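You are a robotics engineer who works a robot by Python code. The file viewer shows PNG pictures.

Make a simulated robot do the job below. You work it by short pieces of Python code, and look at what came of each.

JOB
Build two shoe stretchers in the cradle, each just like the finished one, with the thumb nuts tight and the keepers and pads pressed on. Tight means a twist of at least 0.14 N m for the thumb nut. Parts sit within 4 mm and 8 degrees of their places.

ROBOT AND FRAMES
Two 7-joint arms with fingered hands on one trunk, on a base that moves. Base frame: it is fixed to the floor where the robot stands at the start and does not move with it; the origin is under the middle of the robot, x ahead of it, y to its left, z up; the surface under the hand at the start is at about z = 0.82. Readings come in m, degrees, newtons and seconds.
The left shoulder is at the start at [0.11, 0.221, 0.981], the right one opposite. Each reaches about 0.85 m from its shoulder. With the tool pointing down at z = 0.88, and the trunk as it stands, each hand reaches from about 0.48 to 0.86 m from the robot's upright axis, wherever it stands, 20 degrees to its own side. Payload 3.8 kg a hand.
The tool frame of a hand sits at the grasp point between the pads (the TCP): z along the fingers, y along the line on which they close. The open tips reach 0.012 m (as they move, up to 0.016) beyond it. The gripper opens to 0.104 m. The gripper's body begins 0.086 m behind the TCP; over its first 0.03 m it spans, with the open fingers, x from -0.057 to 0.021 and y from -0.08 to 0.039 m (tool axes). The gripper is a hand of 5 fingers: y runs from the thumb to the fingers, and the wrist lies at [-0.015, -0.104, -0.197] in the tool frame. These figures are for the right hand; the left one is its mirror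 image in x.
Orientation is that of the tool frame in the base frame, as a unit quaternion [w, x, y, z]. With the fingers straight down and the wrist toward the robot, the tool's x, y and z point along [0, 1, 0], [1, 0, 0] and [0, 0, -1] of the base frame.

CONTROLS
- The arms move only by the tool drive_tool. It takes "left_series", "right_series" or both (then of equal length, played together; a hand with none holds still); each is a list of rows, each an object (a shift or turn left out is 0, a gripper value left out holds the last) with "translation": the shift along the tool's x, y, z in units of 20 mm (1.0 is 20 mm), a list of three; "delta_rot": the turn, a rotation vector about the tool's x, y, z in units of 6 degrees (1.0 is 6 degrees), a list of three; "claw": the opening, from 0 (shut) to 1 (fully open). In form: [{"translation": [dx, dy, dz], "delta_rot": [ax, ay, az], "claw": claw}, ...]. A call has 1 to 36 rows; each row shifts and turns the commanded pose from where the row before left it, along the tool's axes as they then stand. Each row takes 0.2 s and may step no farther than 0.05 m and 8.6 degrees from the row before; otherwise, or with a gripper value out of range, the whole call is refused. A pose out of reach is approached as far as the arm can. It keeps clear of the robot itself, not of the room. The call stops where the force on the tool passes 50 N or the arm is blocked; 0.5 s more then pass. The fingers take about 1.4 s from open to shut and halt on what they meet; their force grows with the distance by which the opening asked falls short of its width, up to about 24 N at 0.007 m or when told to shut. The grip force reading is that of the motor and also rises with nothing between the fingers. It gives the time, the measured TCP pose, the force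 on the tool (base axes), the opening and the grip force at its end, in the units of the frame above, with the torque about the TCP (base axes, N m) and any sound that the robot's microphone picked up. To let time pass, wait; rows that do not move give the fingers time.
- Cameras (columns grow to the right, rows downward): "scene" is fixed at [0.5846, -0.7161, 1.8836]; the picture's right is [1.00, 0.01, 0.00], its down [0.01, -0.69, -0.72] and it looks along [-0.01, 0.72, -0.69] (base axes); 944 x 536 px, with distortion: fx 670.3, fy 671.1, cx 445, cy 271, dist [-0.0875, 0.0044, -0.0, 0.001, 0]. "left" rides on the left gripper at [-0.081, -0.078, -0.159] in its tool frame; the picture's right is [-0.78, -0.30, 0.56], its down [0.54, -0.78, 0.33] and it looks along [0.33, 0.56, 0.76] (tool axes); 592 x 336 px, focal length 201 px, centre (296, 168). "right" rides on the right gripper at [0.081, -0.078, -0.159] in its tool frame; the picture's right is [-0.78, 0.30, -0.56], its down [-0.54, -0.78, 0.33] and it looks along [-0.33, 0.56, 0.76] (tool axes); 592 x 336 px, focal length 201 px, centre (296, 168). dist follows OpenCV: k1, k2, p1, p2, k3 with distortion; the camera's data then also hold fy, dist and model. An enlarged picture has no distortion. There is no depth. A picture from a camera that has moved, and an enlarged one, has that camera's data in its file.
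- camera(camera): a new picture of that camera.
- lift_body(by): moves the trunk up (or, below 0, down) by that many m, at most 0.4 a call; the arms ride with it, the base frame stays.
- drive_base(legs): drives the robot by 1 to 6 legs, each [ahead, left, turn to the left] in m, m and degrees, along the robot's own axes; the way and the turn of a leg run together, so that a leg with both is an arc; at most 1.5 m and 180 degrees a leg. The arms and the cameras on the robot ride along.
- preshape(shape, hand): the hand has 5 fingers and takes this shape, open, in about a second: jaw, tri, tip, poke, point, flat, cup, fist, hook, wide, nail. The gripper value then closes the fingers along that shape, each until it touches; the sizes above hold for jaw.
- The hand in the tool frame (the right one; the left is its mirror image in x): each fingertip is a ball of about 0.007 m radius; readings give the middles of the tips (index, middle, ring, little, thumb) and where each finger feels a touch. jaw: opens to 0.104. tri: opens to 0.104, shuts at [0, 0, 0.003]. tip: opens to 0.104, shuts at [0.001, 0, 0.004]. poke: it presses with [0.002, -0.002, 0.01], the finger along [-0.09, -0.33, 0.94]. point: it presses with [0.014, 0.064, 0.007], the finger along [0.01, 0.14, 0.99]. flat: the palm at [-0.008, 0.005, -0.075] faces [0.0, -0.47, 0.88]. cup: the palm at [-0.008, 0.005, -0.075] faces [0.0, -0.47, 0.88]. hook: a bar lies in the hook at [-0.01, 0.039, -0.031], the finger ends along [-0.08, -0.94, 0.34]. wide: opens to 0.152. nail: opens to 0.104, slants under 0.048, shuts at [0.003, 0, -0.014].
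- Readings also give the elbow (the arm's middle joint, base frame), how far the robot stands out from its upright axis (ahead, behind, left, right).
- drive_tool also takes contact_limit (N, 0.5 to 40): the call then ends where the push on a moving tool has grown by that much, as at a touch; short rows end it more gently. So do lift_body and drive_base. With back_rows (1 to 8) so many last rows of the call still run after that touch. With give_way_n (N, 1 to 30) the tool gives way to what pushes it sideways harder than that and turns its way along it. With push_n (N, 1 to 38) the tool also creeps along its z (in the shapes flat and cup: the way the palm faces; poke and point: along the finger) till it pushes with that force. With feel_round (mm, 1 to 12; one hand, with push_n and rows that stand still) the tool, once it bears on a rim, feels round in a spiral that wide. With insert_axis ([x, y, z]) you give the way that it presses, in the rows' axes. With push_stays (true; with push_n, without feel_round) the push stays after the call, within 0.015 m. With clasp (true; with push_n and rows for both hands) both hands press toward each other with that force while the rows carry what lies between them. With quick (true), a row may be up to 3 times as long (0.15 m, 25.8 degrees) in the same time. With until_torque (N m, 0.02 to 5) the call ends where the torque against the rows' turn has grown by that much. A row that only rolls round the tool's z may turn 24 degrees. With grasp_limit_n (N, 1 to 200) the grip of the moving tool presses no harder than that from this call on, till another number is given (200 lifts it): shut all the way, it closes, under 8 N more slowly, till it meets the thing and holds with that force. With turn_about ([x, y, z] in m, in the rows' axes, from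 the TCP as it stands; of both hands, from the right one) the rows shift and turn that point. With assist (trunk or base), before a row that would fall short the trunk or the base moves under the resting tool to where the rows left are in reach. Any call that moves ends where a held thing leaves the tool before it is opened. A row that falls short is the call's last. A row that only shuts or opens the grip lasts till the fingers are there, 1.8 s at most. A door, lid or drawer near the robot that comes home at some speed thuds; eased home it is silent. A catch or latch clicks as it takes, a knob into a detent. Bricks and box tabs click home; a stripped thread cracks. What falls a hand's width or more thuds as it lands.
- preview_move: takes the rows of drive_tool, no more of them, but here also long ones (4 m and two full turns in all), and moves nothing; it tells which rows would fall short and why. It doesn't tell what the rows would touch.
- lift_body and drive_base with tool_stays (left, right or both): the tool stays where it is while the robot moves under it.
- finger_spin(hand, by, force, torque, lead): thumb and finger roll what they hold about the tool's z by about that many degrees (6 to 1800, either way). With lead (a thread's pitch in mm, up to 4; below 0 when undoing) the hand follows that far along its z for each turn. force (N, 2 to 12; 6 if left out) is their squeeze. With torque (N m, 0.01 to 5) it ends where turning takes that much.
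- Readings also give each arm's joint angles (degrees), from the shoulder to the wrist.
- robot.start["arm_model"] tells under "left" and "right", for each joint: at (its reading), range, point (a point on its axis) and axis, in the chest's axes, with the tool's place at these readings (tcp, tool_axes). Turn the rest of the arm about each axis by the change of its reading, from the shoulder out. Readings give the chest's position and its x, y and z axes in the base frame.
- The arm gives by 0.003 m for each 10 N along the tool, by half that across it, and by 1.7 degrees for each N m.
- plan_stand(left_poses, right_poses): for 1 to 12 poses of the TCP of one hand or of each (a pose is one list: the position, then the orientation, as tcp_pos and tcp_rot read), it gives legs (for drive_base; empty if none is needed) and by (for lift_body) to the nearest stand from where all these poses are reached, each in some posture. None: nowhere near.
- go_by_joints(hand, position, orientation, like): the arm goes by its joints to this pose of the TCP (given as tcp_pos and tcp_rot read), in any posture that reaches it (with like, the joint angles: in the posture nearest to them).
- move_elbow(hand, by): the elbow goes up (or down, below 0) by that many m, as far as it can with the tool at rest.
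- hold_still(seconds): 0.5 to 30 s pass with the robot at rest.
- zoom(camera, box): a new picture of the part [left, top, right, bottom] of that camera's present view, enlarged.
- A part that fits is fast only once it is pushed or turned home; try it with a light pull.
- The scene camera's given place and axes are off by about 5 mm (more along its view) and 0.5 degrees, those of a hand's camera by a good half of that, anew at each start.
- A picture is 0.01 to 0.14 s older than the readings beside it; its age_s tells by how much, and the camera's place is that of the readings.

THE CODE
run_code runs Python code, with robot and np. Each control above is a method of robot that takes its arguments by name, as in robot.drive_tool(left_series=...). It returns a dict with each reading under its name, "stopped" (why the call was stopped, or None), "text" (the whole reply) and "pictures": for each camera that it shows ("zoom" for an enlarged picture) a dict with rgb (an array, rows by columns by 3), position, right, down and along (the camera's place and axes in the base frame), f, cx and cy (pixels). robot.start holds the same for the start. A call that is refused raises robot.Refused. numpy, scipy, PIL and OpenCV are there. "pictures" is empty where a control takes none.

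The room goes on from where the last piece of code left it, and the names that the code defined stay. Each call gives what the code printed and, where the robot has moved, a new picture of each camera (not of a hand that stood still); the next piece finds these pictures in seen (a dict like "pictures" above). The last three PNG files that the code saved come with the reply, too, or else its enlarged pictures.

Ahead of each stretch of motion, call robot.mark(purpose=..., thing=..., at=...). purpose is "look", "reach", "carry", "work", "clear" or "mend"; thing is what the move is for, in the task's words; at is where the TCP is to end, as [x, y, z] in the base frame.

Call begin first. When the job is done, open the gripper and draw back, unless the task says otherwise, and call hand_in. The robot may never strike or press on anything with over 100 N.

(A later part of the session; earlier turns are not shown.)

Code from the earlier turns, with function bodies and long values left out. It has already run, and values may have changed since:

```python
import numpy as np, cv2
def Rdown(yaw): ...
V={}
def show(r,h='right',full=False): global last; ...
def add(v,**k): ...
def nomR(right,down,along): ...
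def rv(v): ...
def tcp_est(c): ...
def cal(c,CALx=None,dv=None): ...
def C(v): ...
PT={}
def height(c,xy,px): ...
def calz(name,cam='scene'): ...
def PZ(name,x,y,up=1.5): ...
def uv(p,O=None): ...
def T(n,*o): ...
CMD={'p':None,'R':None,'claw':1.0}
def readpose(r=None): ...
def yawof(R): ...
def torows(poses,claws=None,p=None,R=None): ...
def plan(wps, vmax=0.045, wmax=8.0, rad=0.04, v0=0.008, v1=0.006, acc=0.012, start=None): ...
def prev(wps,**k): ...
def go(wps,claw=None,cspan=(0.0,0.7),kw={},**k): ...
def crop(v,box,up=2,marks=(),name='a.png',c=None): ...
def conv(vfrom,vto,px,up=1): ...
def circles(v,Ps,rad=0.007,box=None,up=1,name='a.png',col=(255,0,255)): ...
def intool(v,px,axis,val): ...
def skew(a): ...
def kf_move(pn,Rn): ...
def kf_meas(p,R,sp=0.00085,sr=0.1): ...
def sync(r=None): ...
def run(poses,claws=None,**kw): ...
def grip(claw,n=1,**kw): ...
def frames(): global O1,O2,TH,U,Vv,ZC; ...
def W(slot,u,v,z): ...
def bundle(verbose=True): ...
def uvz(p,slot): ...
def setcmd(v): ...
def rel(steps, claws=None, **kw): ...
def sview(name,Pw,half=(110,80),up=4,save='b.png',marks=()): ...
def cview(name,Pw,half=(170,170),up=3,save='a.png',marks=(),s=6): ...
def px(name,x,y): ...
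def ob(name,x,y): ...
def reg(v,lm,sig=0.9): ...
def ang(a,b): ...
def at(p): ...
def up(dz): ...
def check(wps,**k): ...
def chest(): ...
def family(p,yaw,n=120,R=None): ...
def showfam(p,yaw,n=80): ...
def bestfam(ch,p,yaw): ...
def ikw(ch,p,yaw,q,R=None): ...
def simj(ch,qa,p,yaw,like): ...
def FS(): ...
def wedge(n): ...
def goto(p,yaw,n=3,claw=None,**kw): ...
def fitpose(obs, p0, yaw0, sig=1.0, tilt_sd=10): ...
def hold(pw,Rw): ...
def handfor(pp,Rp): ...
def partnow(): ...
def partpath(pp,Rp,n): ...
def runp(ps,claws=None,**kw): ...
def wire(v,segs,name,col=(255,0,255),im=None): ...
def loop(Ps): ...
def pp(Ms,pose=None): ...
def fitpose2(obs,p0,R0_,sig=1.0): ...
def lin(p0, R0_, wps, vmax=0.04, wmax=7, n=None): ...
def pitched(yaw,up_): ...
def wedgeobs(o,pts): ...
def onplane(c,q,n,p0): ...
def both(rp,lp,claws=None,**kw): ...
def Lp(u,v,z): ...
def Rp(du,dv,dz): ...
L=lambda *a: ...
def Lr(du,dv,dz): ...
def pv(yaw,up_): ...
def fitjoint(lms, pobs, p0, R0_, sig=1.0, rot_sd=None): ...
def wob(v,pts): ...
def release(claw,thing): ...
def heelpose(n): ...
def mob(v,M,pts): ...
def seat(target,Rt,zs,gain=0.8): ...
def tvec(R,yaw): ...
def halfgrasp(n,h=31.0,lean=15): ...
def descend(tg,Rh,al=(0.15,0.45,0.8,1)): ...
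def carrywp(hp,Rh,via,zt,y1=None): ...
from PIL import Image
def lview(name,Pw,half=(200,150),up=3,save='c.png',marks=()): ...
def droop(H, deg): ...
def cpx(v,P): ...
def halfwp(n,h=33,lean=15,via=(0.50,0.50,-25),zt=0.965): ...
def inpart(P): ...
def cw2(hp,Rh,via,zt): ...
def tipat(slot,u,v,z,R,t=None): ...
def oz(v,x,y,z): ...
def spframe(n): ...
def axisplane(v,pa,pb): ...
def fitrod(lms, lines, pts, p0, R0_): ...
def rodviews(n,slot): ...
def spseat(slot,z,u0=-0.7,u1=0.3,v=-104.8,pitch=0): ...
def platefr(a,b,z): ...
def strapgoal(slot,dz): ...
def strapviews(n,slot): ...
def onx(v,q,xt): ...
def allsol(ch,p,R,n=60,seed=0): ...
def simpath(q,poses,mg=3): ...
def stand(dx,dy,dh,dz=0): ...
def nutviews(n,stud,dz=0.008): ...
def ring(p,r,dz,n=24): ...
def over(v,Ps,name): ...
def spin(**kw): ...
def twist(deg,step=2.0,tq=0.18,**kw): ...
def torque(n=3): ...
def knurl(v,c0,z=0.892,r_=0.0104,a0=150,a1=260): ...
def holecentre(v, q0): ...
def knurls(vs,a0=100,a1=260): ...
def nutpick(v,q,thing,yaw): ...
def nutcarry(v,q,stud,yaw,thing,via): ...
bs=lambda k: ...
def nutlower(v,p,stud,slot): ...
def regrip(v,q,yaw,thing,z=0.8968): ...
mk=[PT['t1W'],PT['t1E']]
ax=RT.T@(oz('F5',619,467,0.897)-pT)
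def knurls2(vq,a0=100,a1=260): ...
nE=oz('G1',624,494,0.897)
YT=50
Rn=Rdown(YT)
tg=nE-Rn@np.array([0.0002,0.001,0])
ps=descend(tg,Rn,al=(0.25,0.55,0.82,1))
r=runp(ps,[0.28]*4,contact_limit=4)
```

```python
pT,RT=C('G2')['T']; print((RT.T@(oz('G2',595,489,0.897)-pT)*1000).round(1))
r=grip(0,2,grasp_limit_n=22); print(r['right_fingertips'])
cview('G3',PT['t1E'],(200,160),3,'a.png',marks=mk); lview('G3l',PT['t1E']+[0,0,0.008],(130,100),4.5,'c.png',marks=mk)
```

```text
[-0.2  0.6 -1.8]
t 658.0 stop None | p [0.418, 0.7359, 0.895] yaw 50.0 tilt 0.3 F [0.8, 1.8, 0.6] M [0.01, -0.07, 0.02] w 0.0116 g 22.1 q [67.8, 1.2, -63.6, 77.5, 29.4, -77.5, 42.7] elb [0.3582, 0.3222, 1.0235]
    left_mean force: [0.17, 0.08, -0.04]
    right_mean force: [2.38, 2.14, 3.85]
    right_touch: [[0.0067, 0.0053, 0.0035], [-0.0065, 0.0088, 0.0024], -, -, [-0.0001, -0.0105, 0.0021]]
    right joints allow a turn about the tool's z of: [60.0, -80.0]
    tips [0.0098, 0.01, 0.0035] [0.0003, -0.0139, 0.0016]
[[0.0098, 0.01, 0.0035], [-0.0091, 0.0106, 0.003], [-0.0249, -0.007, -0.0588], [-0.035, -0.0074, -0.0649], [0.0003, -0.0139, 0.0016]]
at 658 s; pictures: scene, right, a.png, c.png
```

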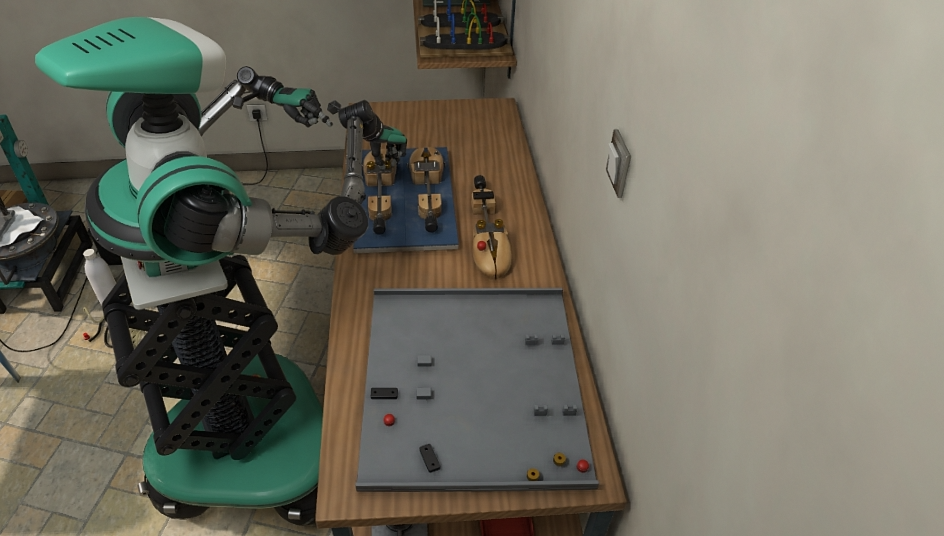

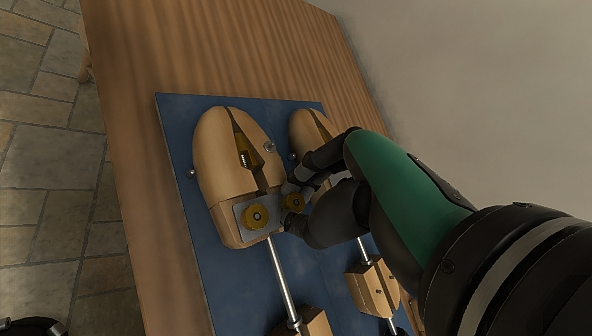

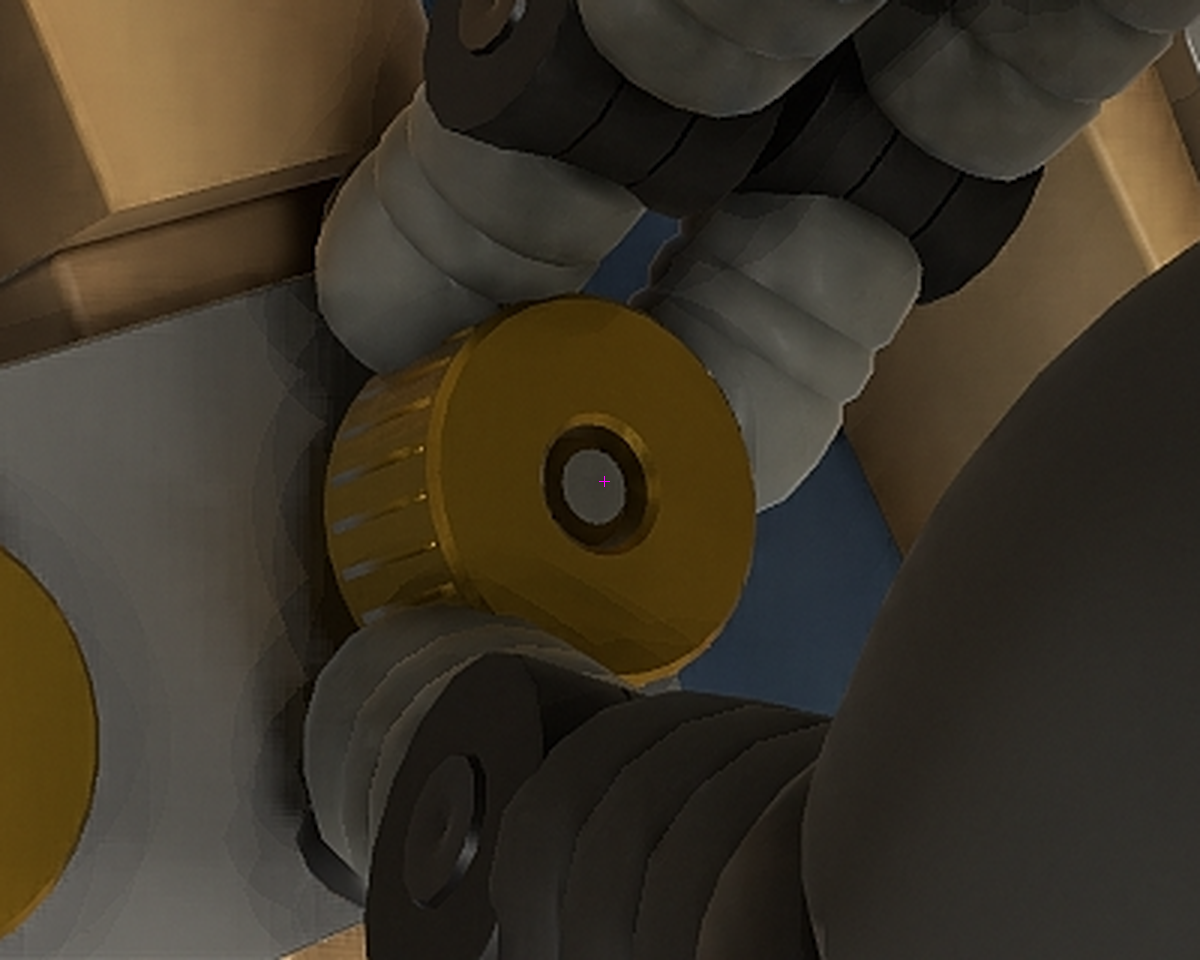

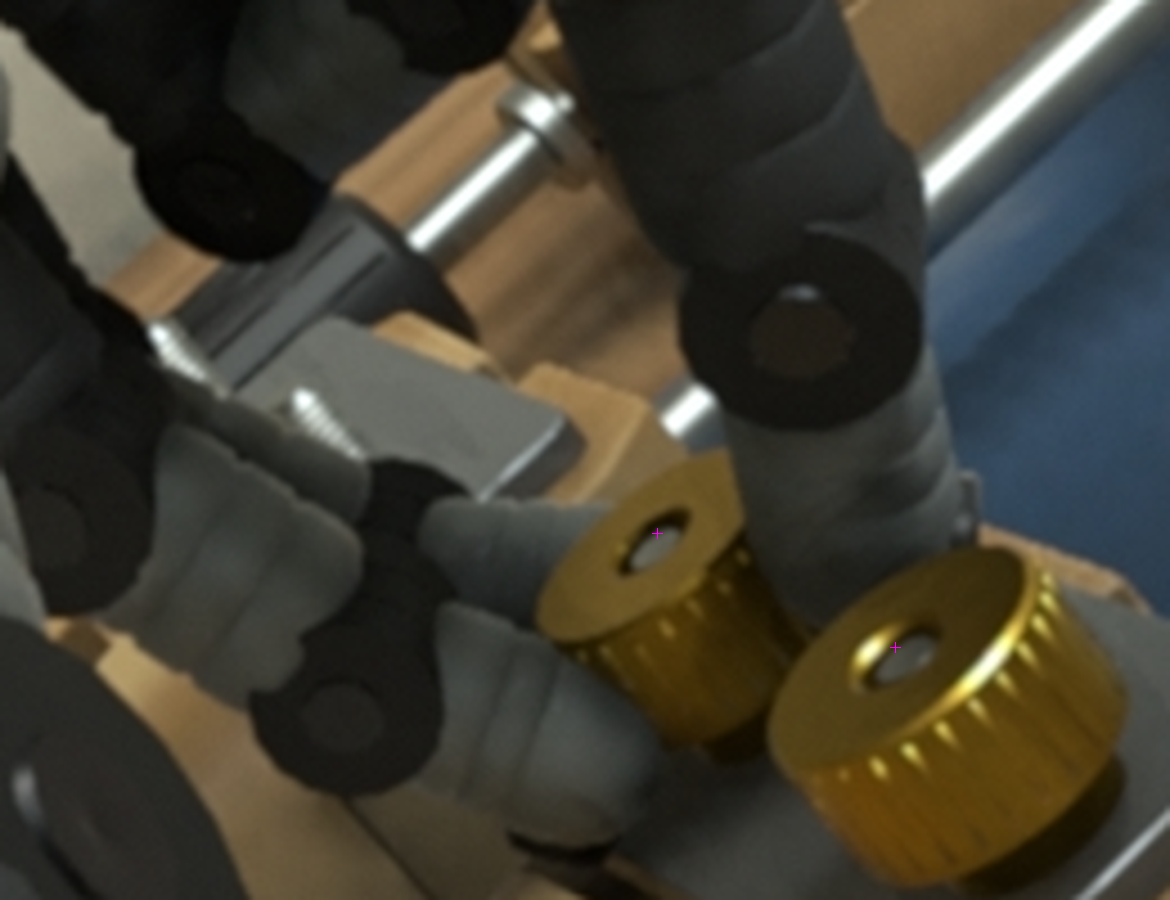

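```python
pT,RT=C('G3')['T']; ax=RT.T@(oz('G3',594,486,0.897)-pT); print(ax*1000)
robot.mark(purpose='work',thing='second thumb nut',at=at(CMD['p']))
r=twist(9,step=1.0,tq=0.19,turn_about=[float(ax[0]),float(ax[1]),0.0],contact_limit=5); torque(2); print(r['right_fingertips'])
cview('G4',PT['t1E'],(200,160),3,'b.png',marks=mk); knurls(['G2','G3','G4'])
```

```text
[-1.1288  0.0686 -1.8533]
t 660.2 stop None | p [0.4184, 0.7356, 0.895] yaw 41.3 tilt 0.2 F [0.9, 2.8, 1.2] M [0.0, -0.05, 0.05] w 0.0086 g 22.5 q [67.7, -1.0, -63.8, 76.2, 24.7, -81.9, 51.1] elb [0.3514, 0.3345, 1.0264]
    right_touch: [[0.0081, 0.0052, 0.0035], [-0.0065, 0.008, 0.0032], -, -, [0.0002, -0.0096, 0.003]]
    right joints allow a turn about the tool's z of: [50.0, -90.0]
   tips [0.0111, 0.0091, 0.005] [-0.0011, -0.0152, 0.0025]
Mz [0.07, 0.03] mean [0.06  0.015 0.05 ] F [ 0.8 -0.5  1.3] g 22.6
[[0.0111, 0.0091, 0.005], [-0.0076, 0.0121, 0.0042], [-0.0256, -0.0039, -0.0649], [-0.0372, -0.0046, -0.0707], [-0.0011, -0.0152, 0.0025]]
G2 [0.419 0.735 0.897]
G3 [0.4189 0.7353 0.897 ]
G4 [0.4181 0.7373 0.897 ]
at 661 s; pictures: scene, right, b.png, a.png
```

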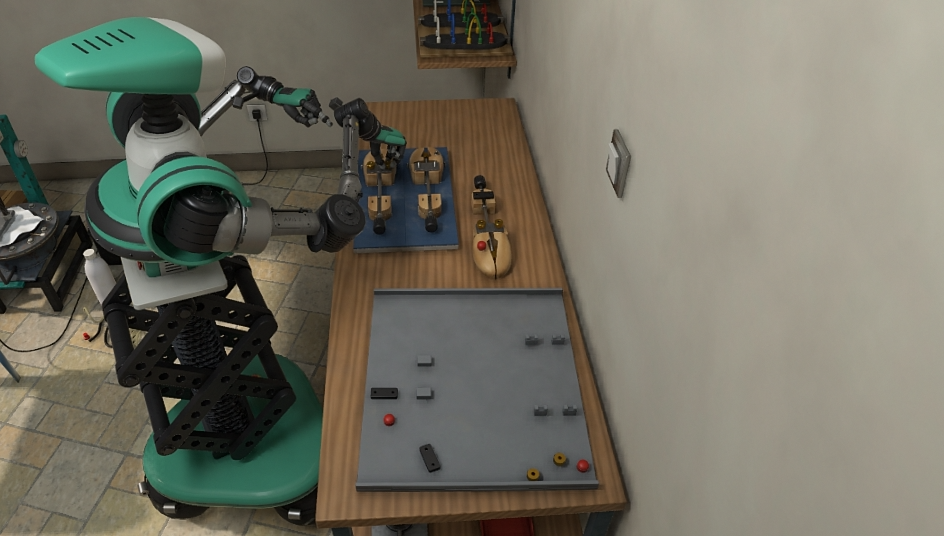

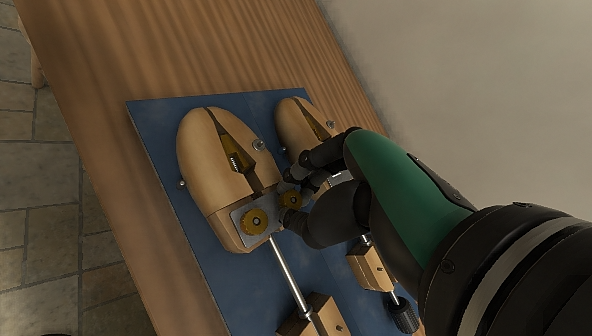

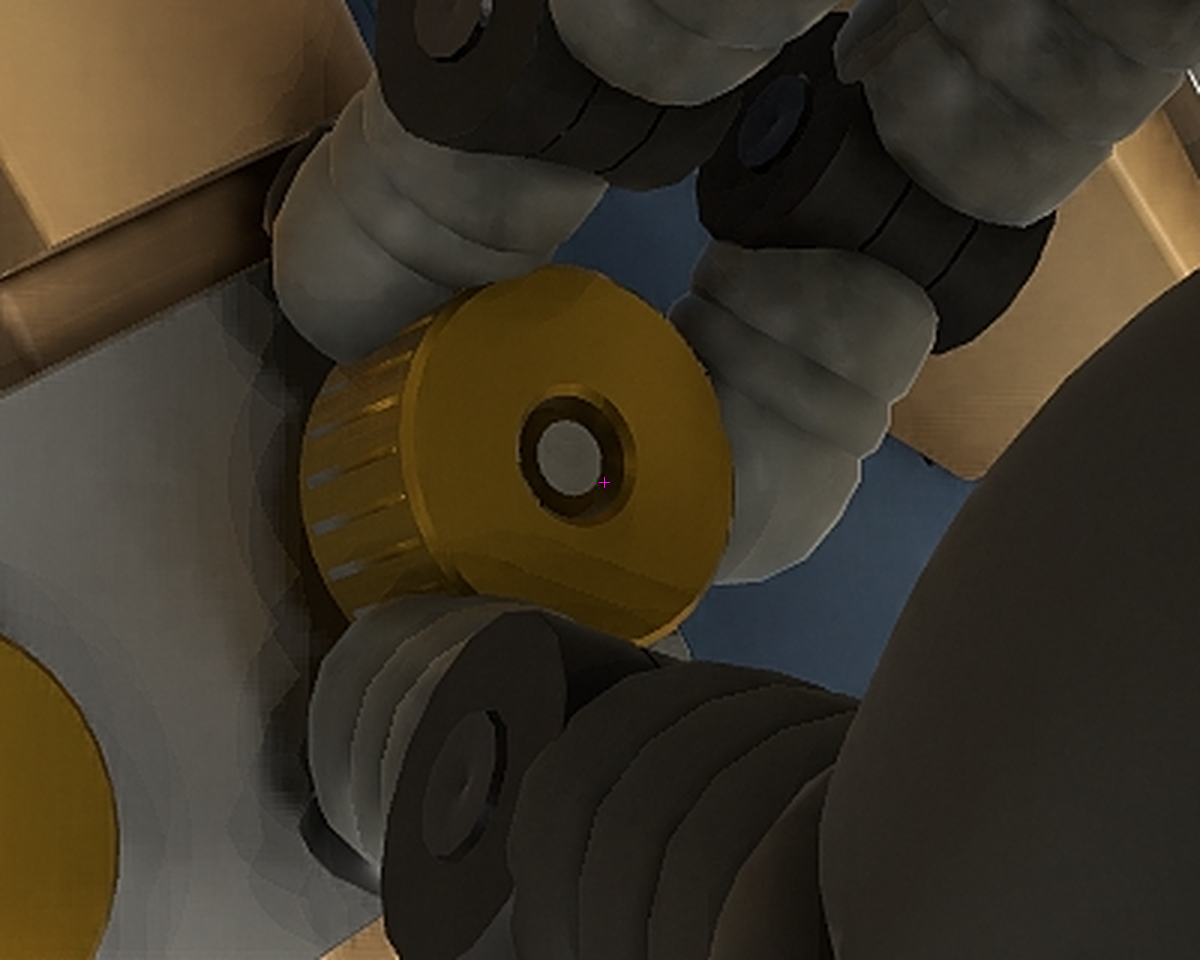

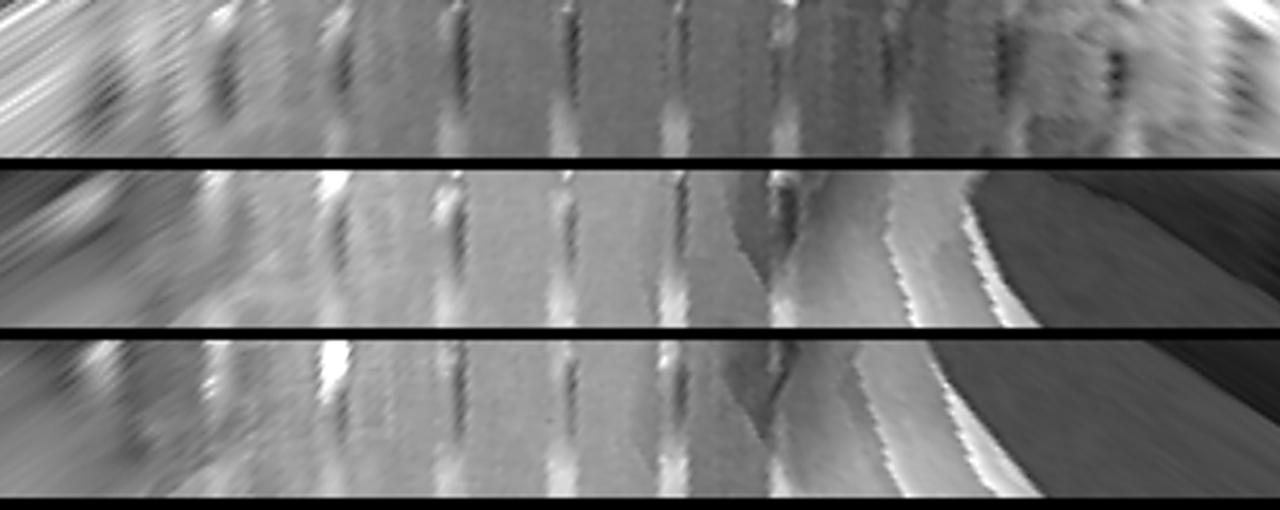

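```python
for v,qs in [('G3',[(432,262),(735,400),(440,745)]),('G4',[(390,245),(745,470),(445,735)])]:
    print(v,[(intool(v,px(v,*q),2,0.003)[:2]*1000).round(1) for q in qs])
pT,RT=C('G4')['T']; ax=RT.T@(oz('G4',569,457,0.897)-pT); print(ax*1000)
r=twist(8,step=1.0,tq=0.14,turn_about=[float(ax[0]),float(ax[1]),0.0],contact_limit=5); torque(2); print(r['right_fingertips'])
cview('G5',PT['t1E'],(200,160),3,'b.png',marks=mk); knurls(['G3','G4','G5'])
```

```text
G3 [array([10.1,  9.1]), array([-10.5,  11.8]), array([  0.1, -14.8])]
G4 [array([14.7,  8.5]), array([-10.4,   8.3]), array([  1.9, -14.2])]
[ 2.8481  0.6089 -2.0251]
t 662.2 stop stopped in row 2 (right hand): the force on the tool changed by as much as was asked; the commanded pose now lies on the row's line, as far along as the tool got | p [0.4212, 0.732, 0.8948] yaw 40.7 tilt 0.3 F [-0.9, -3.6, 0.3] M [0.04, 0.0, -0.12] w 0.0051 g 22.3 q [67.7, -0.8, -63.8, 76.3, 24.4, -82.2, 51.4] elb [0.3505, 0.3287, 1.0242]
    right_touch: [[0.0134, 0.0056, 0.0034], [-0.005, 0.0031, -0.0016], -, -, [0.0011, -0.009, 0.0023]]
    right joints allow a turn about the tool's z of: [50.0, -90.0]
    stopped in row 2 (right hand): the force on the tool changed by as much as was asked; the commanded pose now lies on the row's line, as far along as the tool got
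   tips [0.0161, 0.0094, 0.0038] [-0.0003, -0.0124, 0.0014]
Mz [0.03, -0.02] mean [ 0.11  -0.055  0.005] F [ 0.5 -3.1  0.6] g 22.0
[[0.0161, 0.0094, 0.0038], [-0.0102, -0.0003, -0.0008], [-0.0256, -0.0039, -0.0649], [-0.0378, -0.0064, -0.0708], [-0.0003, -0.0124, 0.0014]]
G3 [0.4189 0.7353 0.897 ]
G4 [0.4181 0.7373 0.897 ]
G5 [0.4182 0.7364 0.897 ]
at 663 s; pictures: scene, b.png, a.png
```

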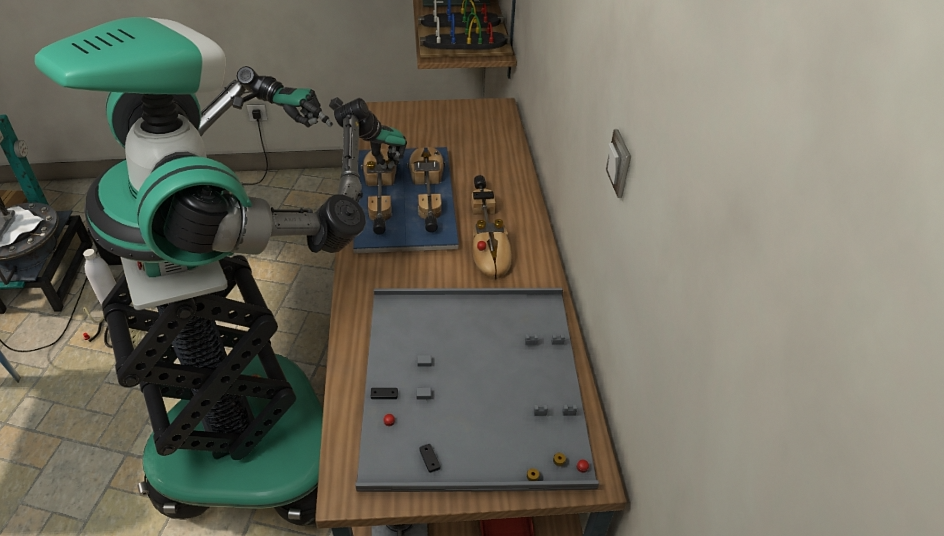

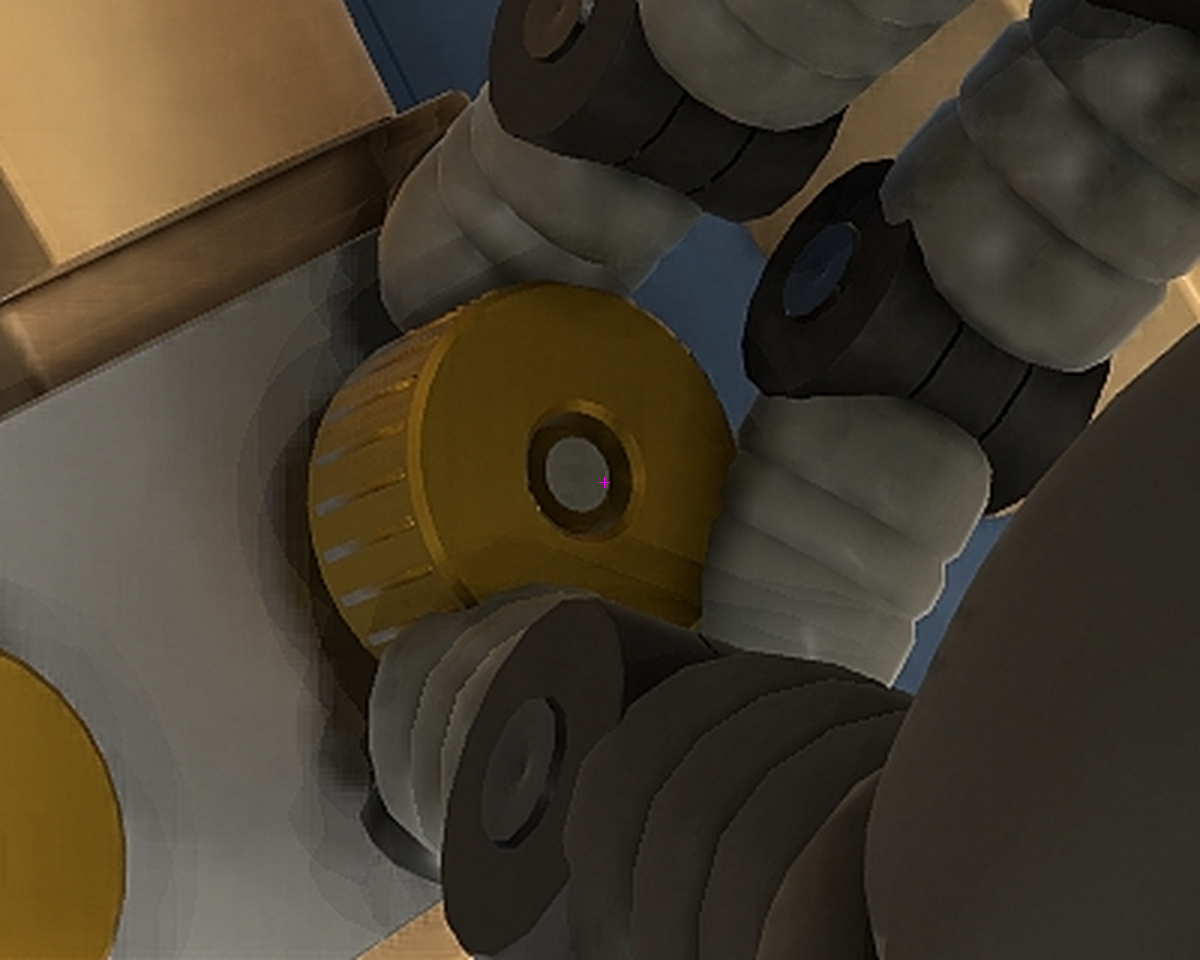

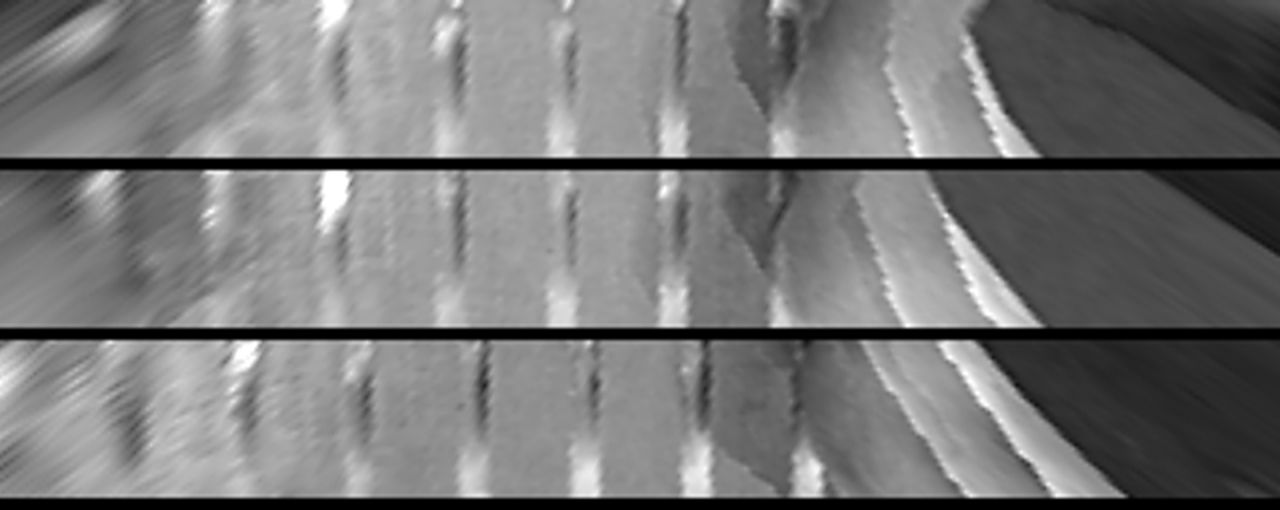

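```python
robot.mark(purpose='mend',thing='second thumb nut',at=at(np.r_[nE[:2],0.8955]))
r=grip(0.3)
if 'right_touch' in r: print('still touching')
sync(r); CMD['yaw']=yawof(CMD['R'])
r=go([(CMD['p']+[0,0,0.022],CMD['yaw']),(np.r_[nE[:2],0.922],60)],rad=0.012)
r=robot.preshape(shape='tip',hand='right'); show(r); CMD['claw']=1.0; print(r['right_fingertips'])
cview('H1',PT['t1E'],(200,160),3,'a.png',marks=mk); knurls(['G3','G5','H1'])
cview('H1',PT['t1E'],(200,160),3,'b.png',marks=mk)
```

```text
t 664.8 stop None | p [0.4212, 0.7329, 0.8957] yaw 41.0 tilt 0.2 F [-1.3, -0.2, -0.3] M [0.01, -0.01, 0.0] w 0.0325 g 0.1 q [67.7, -0.9, -63.7, 76.3, 24.6, -82.1, 51.2] elb [0.3516, 0.3299, 1.0227]
    left_mean force: [0.06, -0.01, -0.02]
    right_mean force: [0.76, -1.86, 0.43]
    right joints allow a turn about the tool's z of: [50.0, -90.0]
    tips [0.0087, 0.0223, 0.0042] [0.0001, -0.0239, 0.0031]
t 666.7 stop None | p [0.4189, 0.7361, 0.9215] yaw 59.9 tilt 0.0 F [0.5, 0.3, 0.8] M [0.0, 0.02, -0.02] w 0.0324 g 0.0 q [69.3, 2.1, -60.5, 78.1, 35.7, -76.3, 31.0] elb [0.3614, 0.3194, 1.0317]
    right joints allow a turn about the tool's z of: [70.0, -70.0]
    read-cmd mm [-0.4  0.6 -0.5] deg [ 0.    0.   -0.13]
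t 667.6 stop None | p [0.4186, 0.7362, 0.9213] yaw 59.9 tilt 0.0 F [0.4, 0.0, 0.1] M [0.0, 0.03, 0.01] w 0.1012 g 0.2 q [69.3, 2.1, -60.5, 78.1, 35.6, -76.3, 31.1] elb [0.3614, 0.3194, 1.0317]
[[0.0009, 0.0558, 0.0034], [-0.0082, -0.0026, -0.0441], [-0.0251, -0.0071, -0.0551], [-0.0354, -0.0081, -0.0622], [-0.0004, -0.0578, 0.0016]]
G3 [0.4189 0.7353 0.897 ]
G5 [0.4182 0.7364 0.897 ]
H1 [0.4195 0.7372 0.897 ]
at 668 s; pictures: scene, right, a.png, b.png
```

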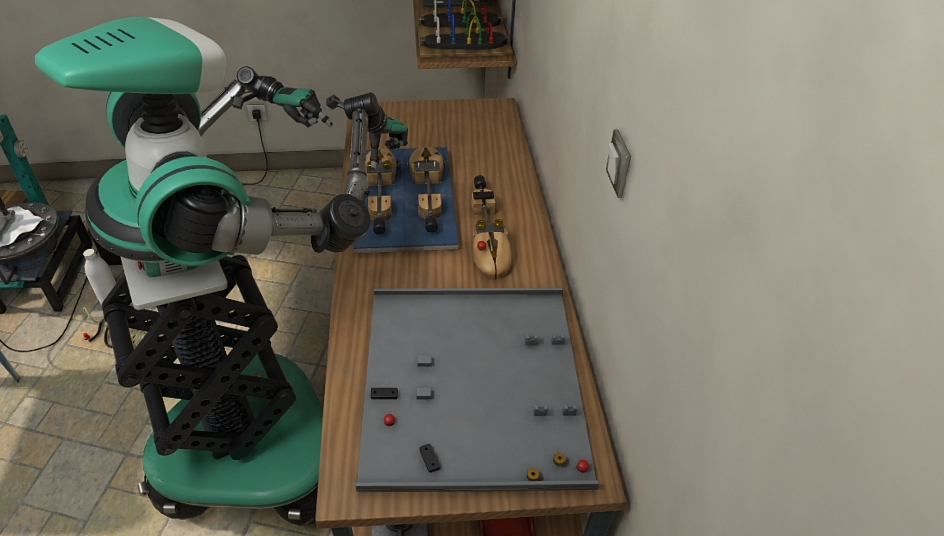

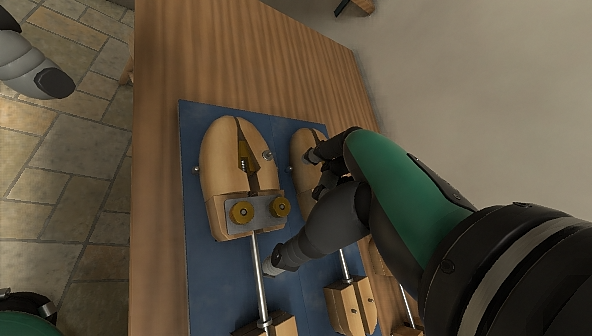

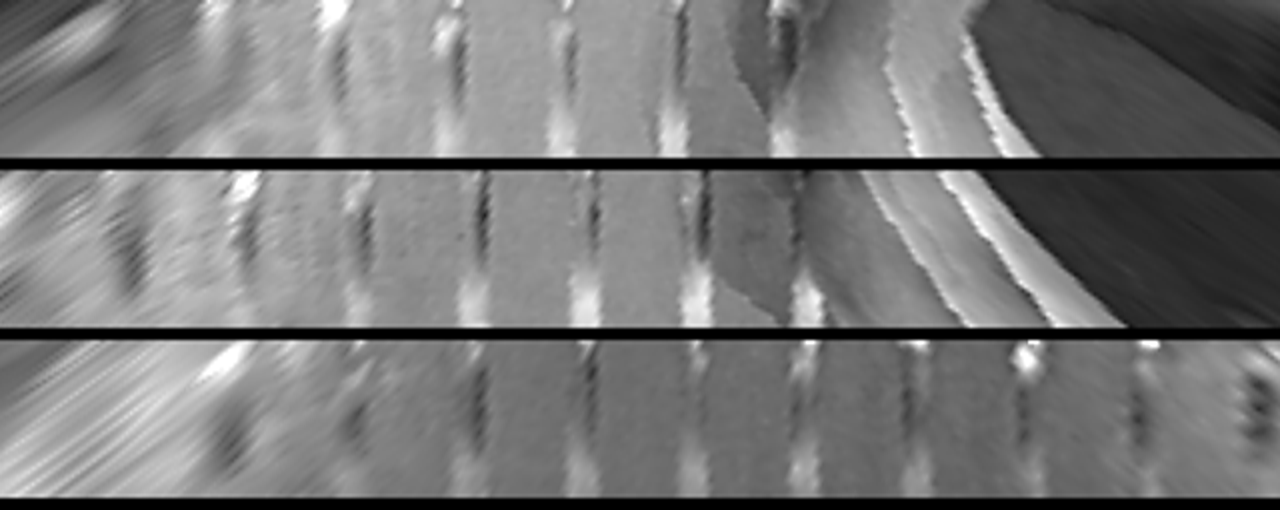

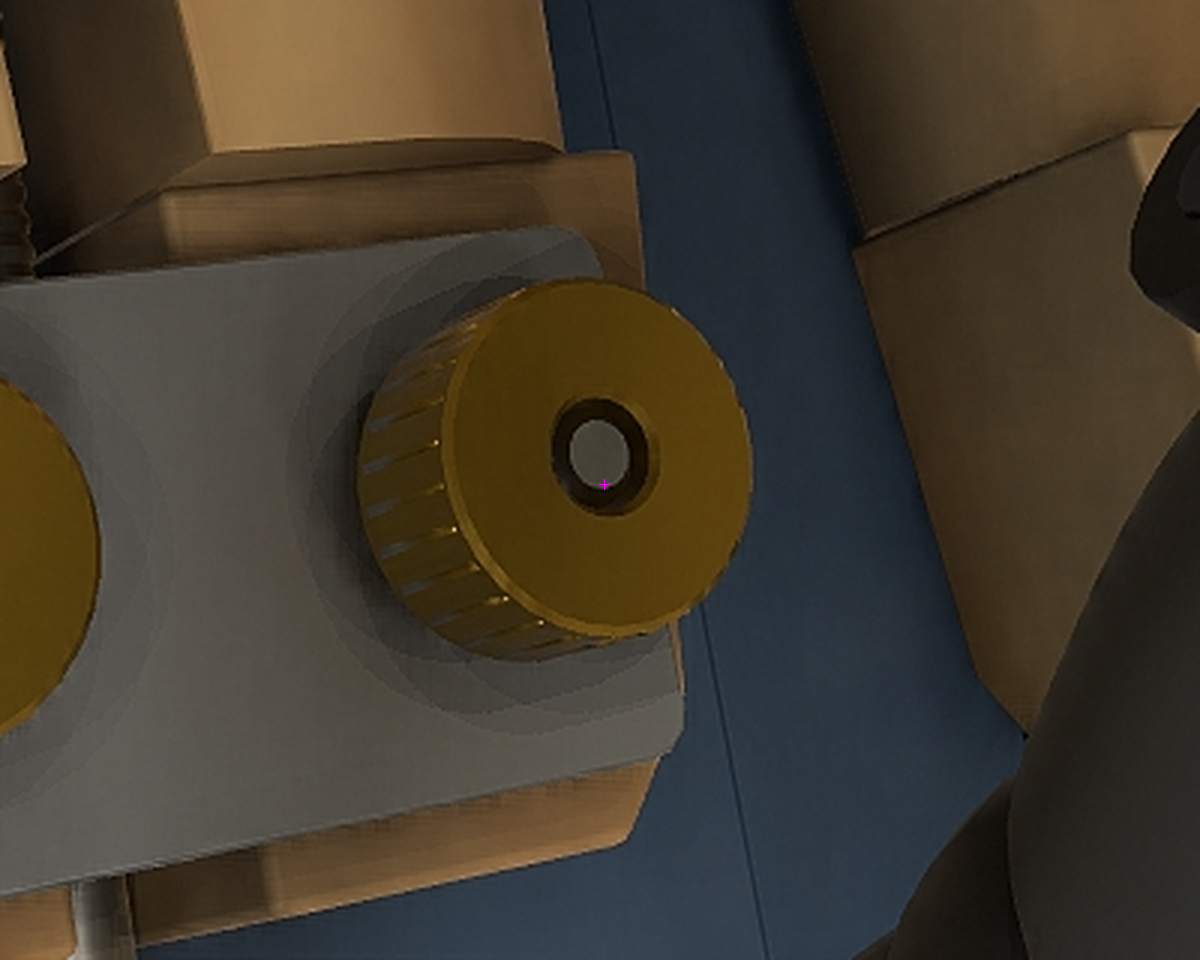

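```python
setcmd('H1'); nE=oz('H1',599,454,0.897)
YT=60; Rn=Rdown(YT); tg=nE-Rn@np.array([0.0003,-0.0006,0]); tg[2]=0.8957
ps=descend(tg,Rn,al=(0.05,0.15,0.3,0.5,0.7,0.88,1)); r=runp(ps,[0.8,0.6,0.42,0.3,0.27,0.27,0.27],contact_limit=4); print(r['right_fingertips'])
cview('H2',PT['t1E'],(200,200),2.5,'a.png',marks=mk)
```

```text
t 669.5 stop None | p [0.4205, 0.7374, 0.8951] yaw 60.3 tilt 0.1 F [0.6, -0.8, 0.2] M [0.02, 0.01, 0.0] w 0.0279 g 0.0 q [67.3, 2.1, -61.5, 76.4, 34.6, -73.2, 30.2] elb [0.3604, 0.3188, 1.0245]
    right_touch: [-, -, -, -, [-0.0001, -0.0116, 0.0012]]
    right joints allow a turn about the tool's z of: [70.0, -70.0]
    read-cmd mm [ 0.4 -0.1 -0.6] deg [-0.03 -0.11  0.34]
[[0.0008, 0.0153, 0.0031], [-0.0094, -0.0043, -0.0482], [-0.0254, -0.007, -0.0564], [-0.0358, -0.0086, -0.0623], [0.0005, -0.0192, 0.002]]
at 669 s; pictures: scene, right, a.png
```

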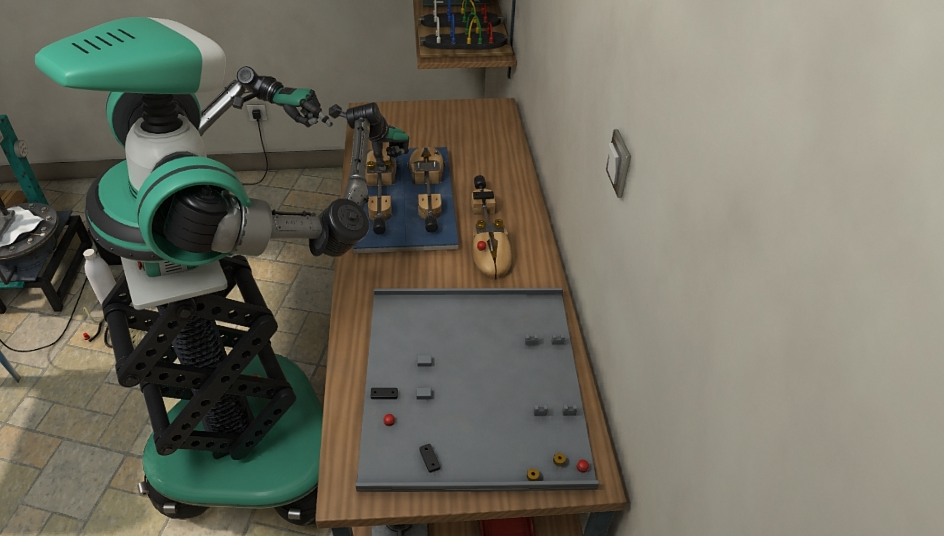

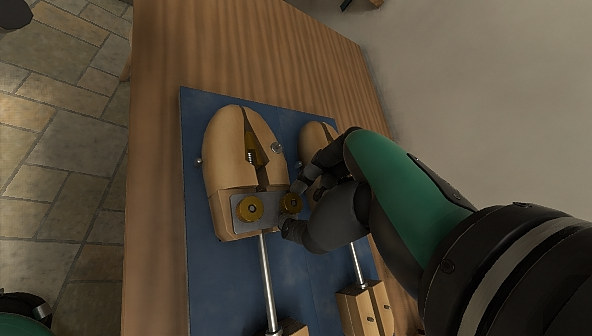

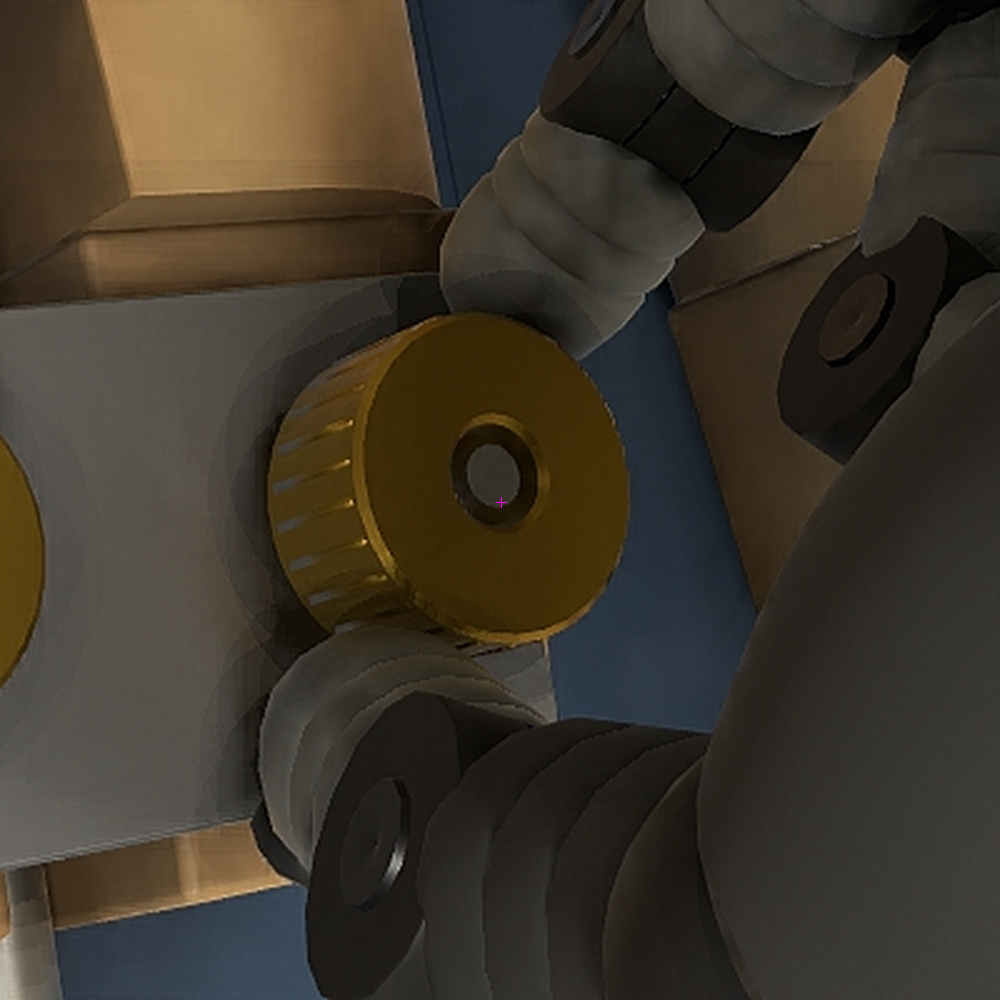

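```python
def offline(v,qi,qt,qn,zi=0.0033,zt=0.0022):
    a=intool(v,px(v,*qi),2,zi)[:2]; b=intool(v,px(v,*qt),2,zt)[:2]; pT,RT=C(v)['T']; n=(RT.T@(oz(v,*qn,0.897)-pT))
    d=(a-b)/np.linalg.norm(a-b); off=(n[:2]-b)@np.array([d[1],-d[0]]); print(v,'index',(a*1000).round(1),'thumb',(b*1000).round(1),'nut',(n*1000).round(1),'off x',round(off*1000,2)); return n
offline('H2',(538,272),(371,740),(492,475))
offline('D2',(647,250),(497,712),(614,456)); offline('E6',(692,147),(445,845),(602,466))
crop('E7',V['E7']['box'],3,name='a.png')
```

```text
H2 index [ 0.3 15.3] thumb [  1.2 -19.5] nut [ 0.9 -1.8 -1.2] off x 0.2
D2 index [ 0.7 14.2] thumb [  0.6 -14.4] nut [ 0.2  0.3 -0.2] off x -0.41
E6 index [ 0.2 20.9] thumb [  1.  -22.5] nut [ 0.5 -0.9  0.3] off x -0.09
at 669 s; pictures: a.png
```

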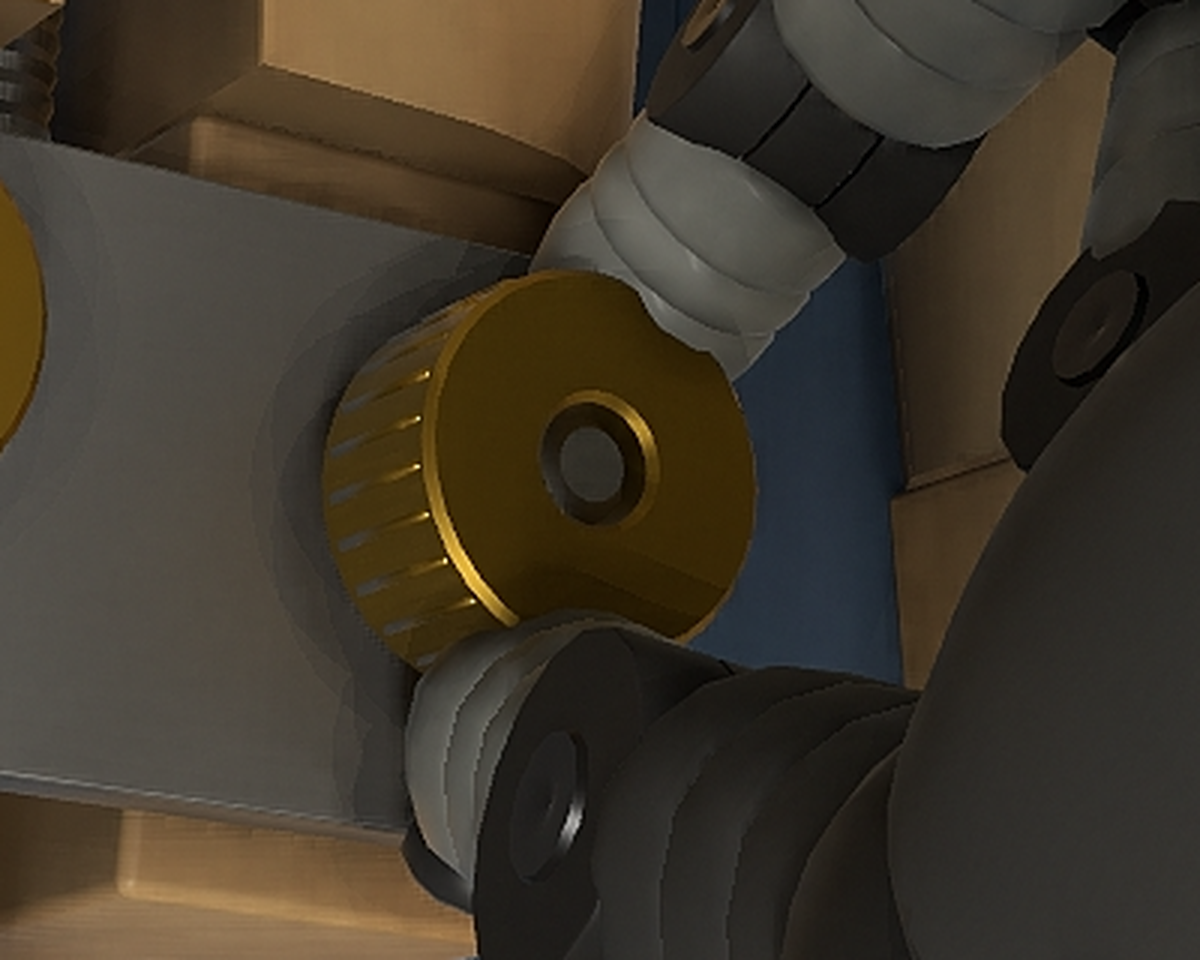

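```python
r=grip(0,1,grasp_limit_n=19)
cview('H3',PT['t1E'],(200,160),3,'a.png',marks=mk)
```

```text
t 671.2 stop None | p [0.4212, 0.7381, 0.8952] yaw 60.1 tilt 0.1 F [2.2, -0.5, 0.9] M [-0.03, -0.03, -0.08] w 0.0173 g 18.4 q [67.3, 2.2, -61.5, 76.5, 34.4, -73.2, 30.4] elb [0.3606, 0.3185, 1.022]
    left_mean force: [-0.2, 0.15, -0.19]
    right_mean force: [1.09, 0.17, -0.07]
    right_touch: [[0.004, 0.0081, 0.0045], -, -, -, [0.0009, -0.013, 0.0024]]
    right joints allow a turn about the tool's z of: [70.0, -70.0]
    tips [0.0026, 0.0111, 0.0043] [0.0011, -0.0181, 0.0015]
at 671 s; pictures: scene, right, a.png
```

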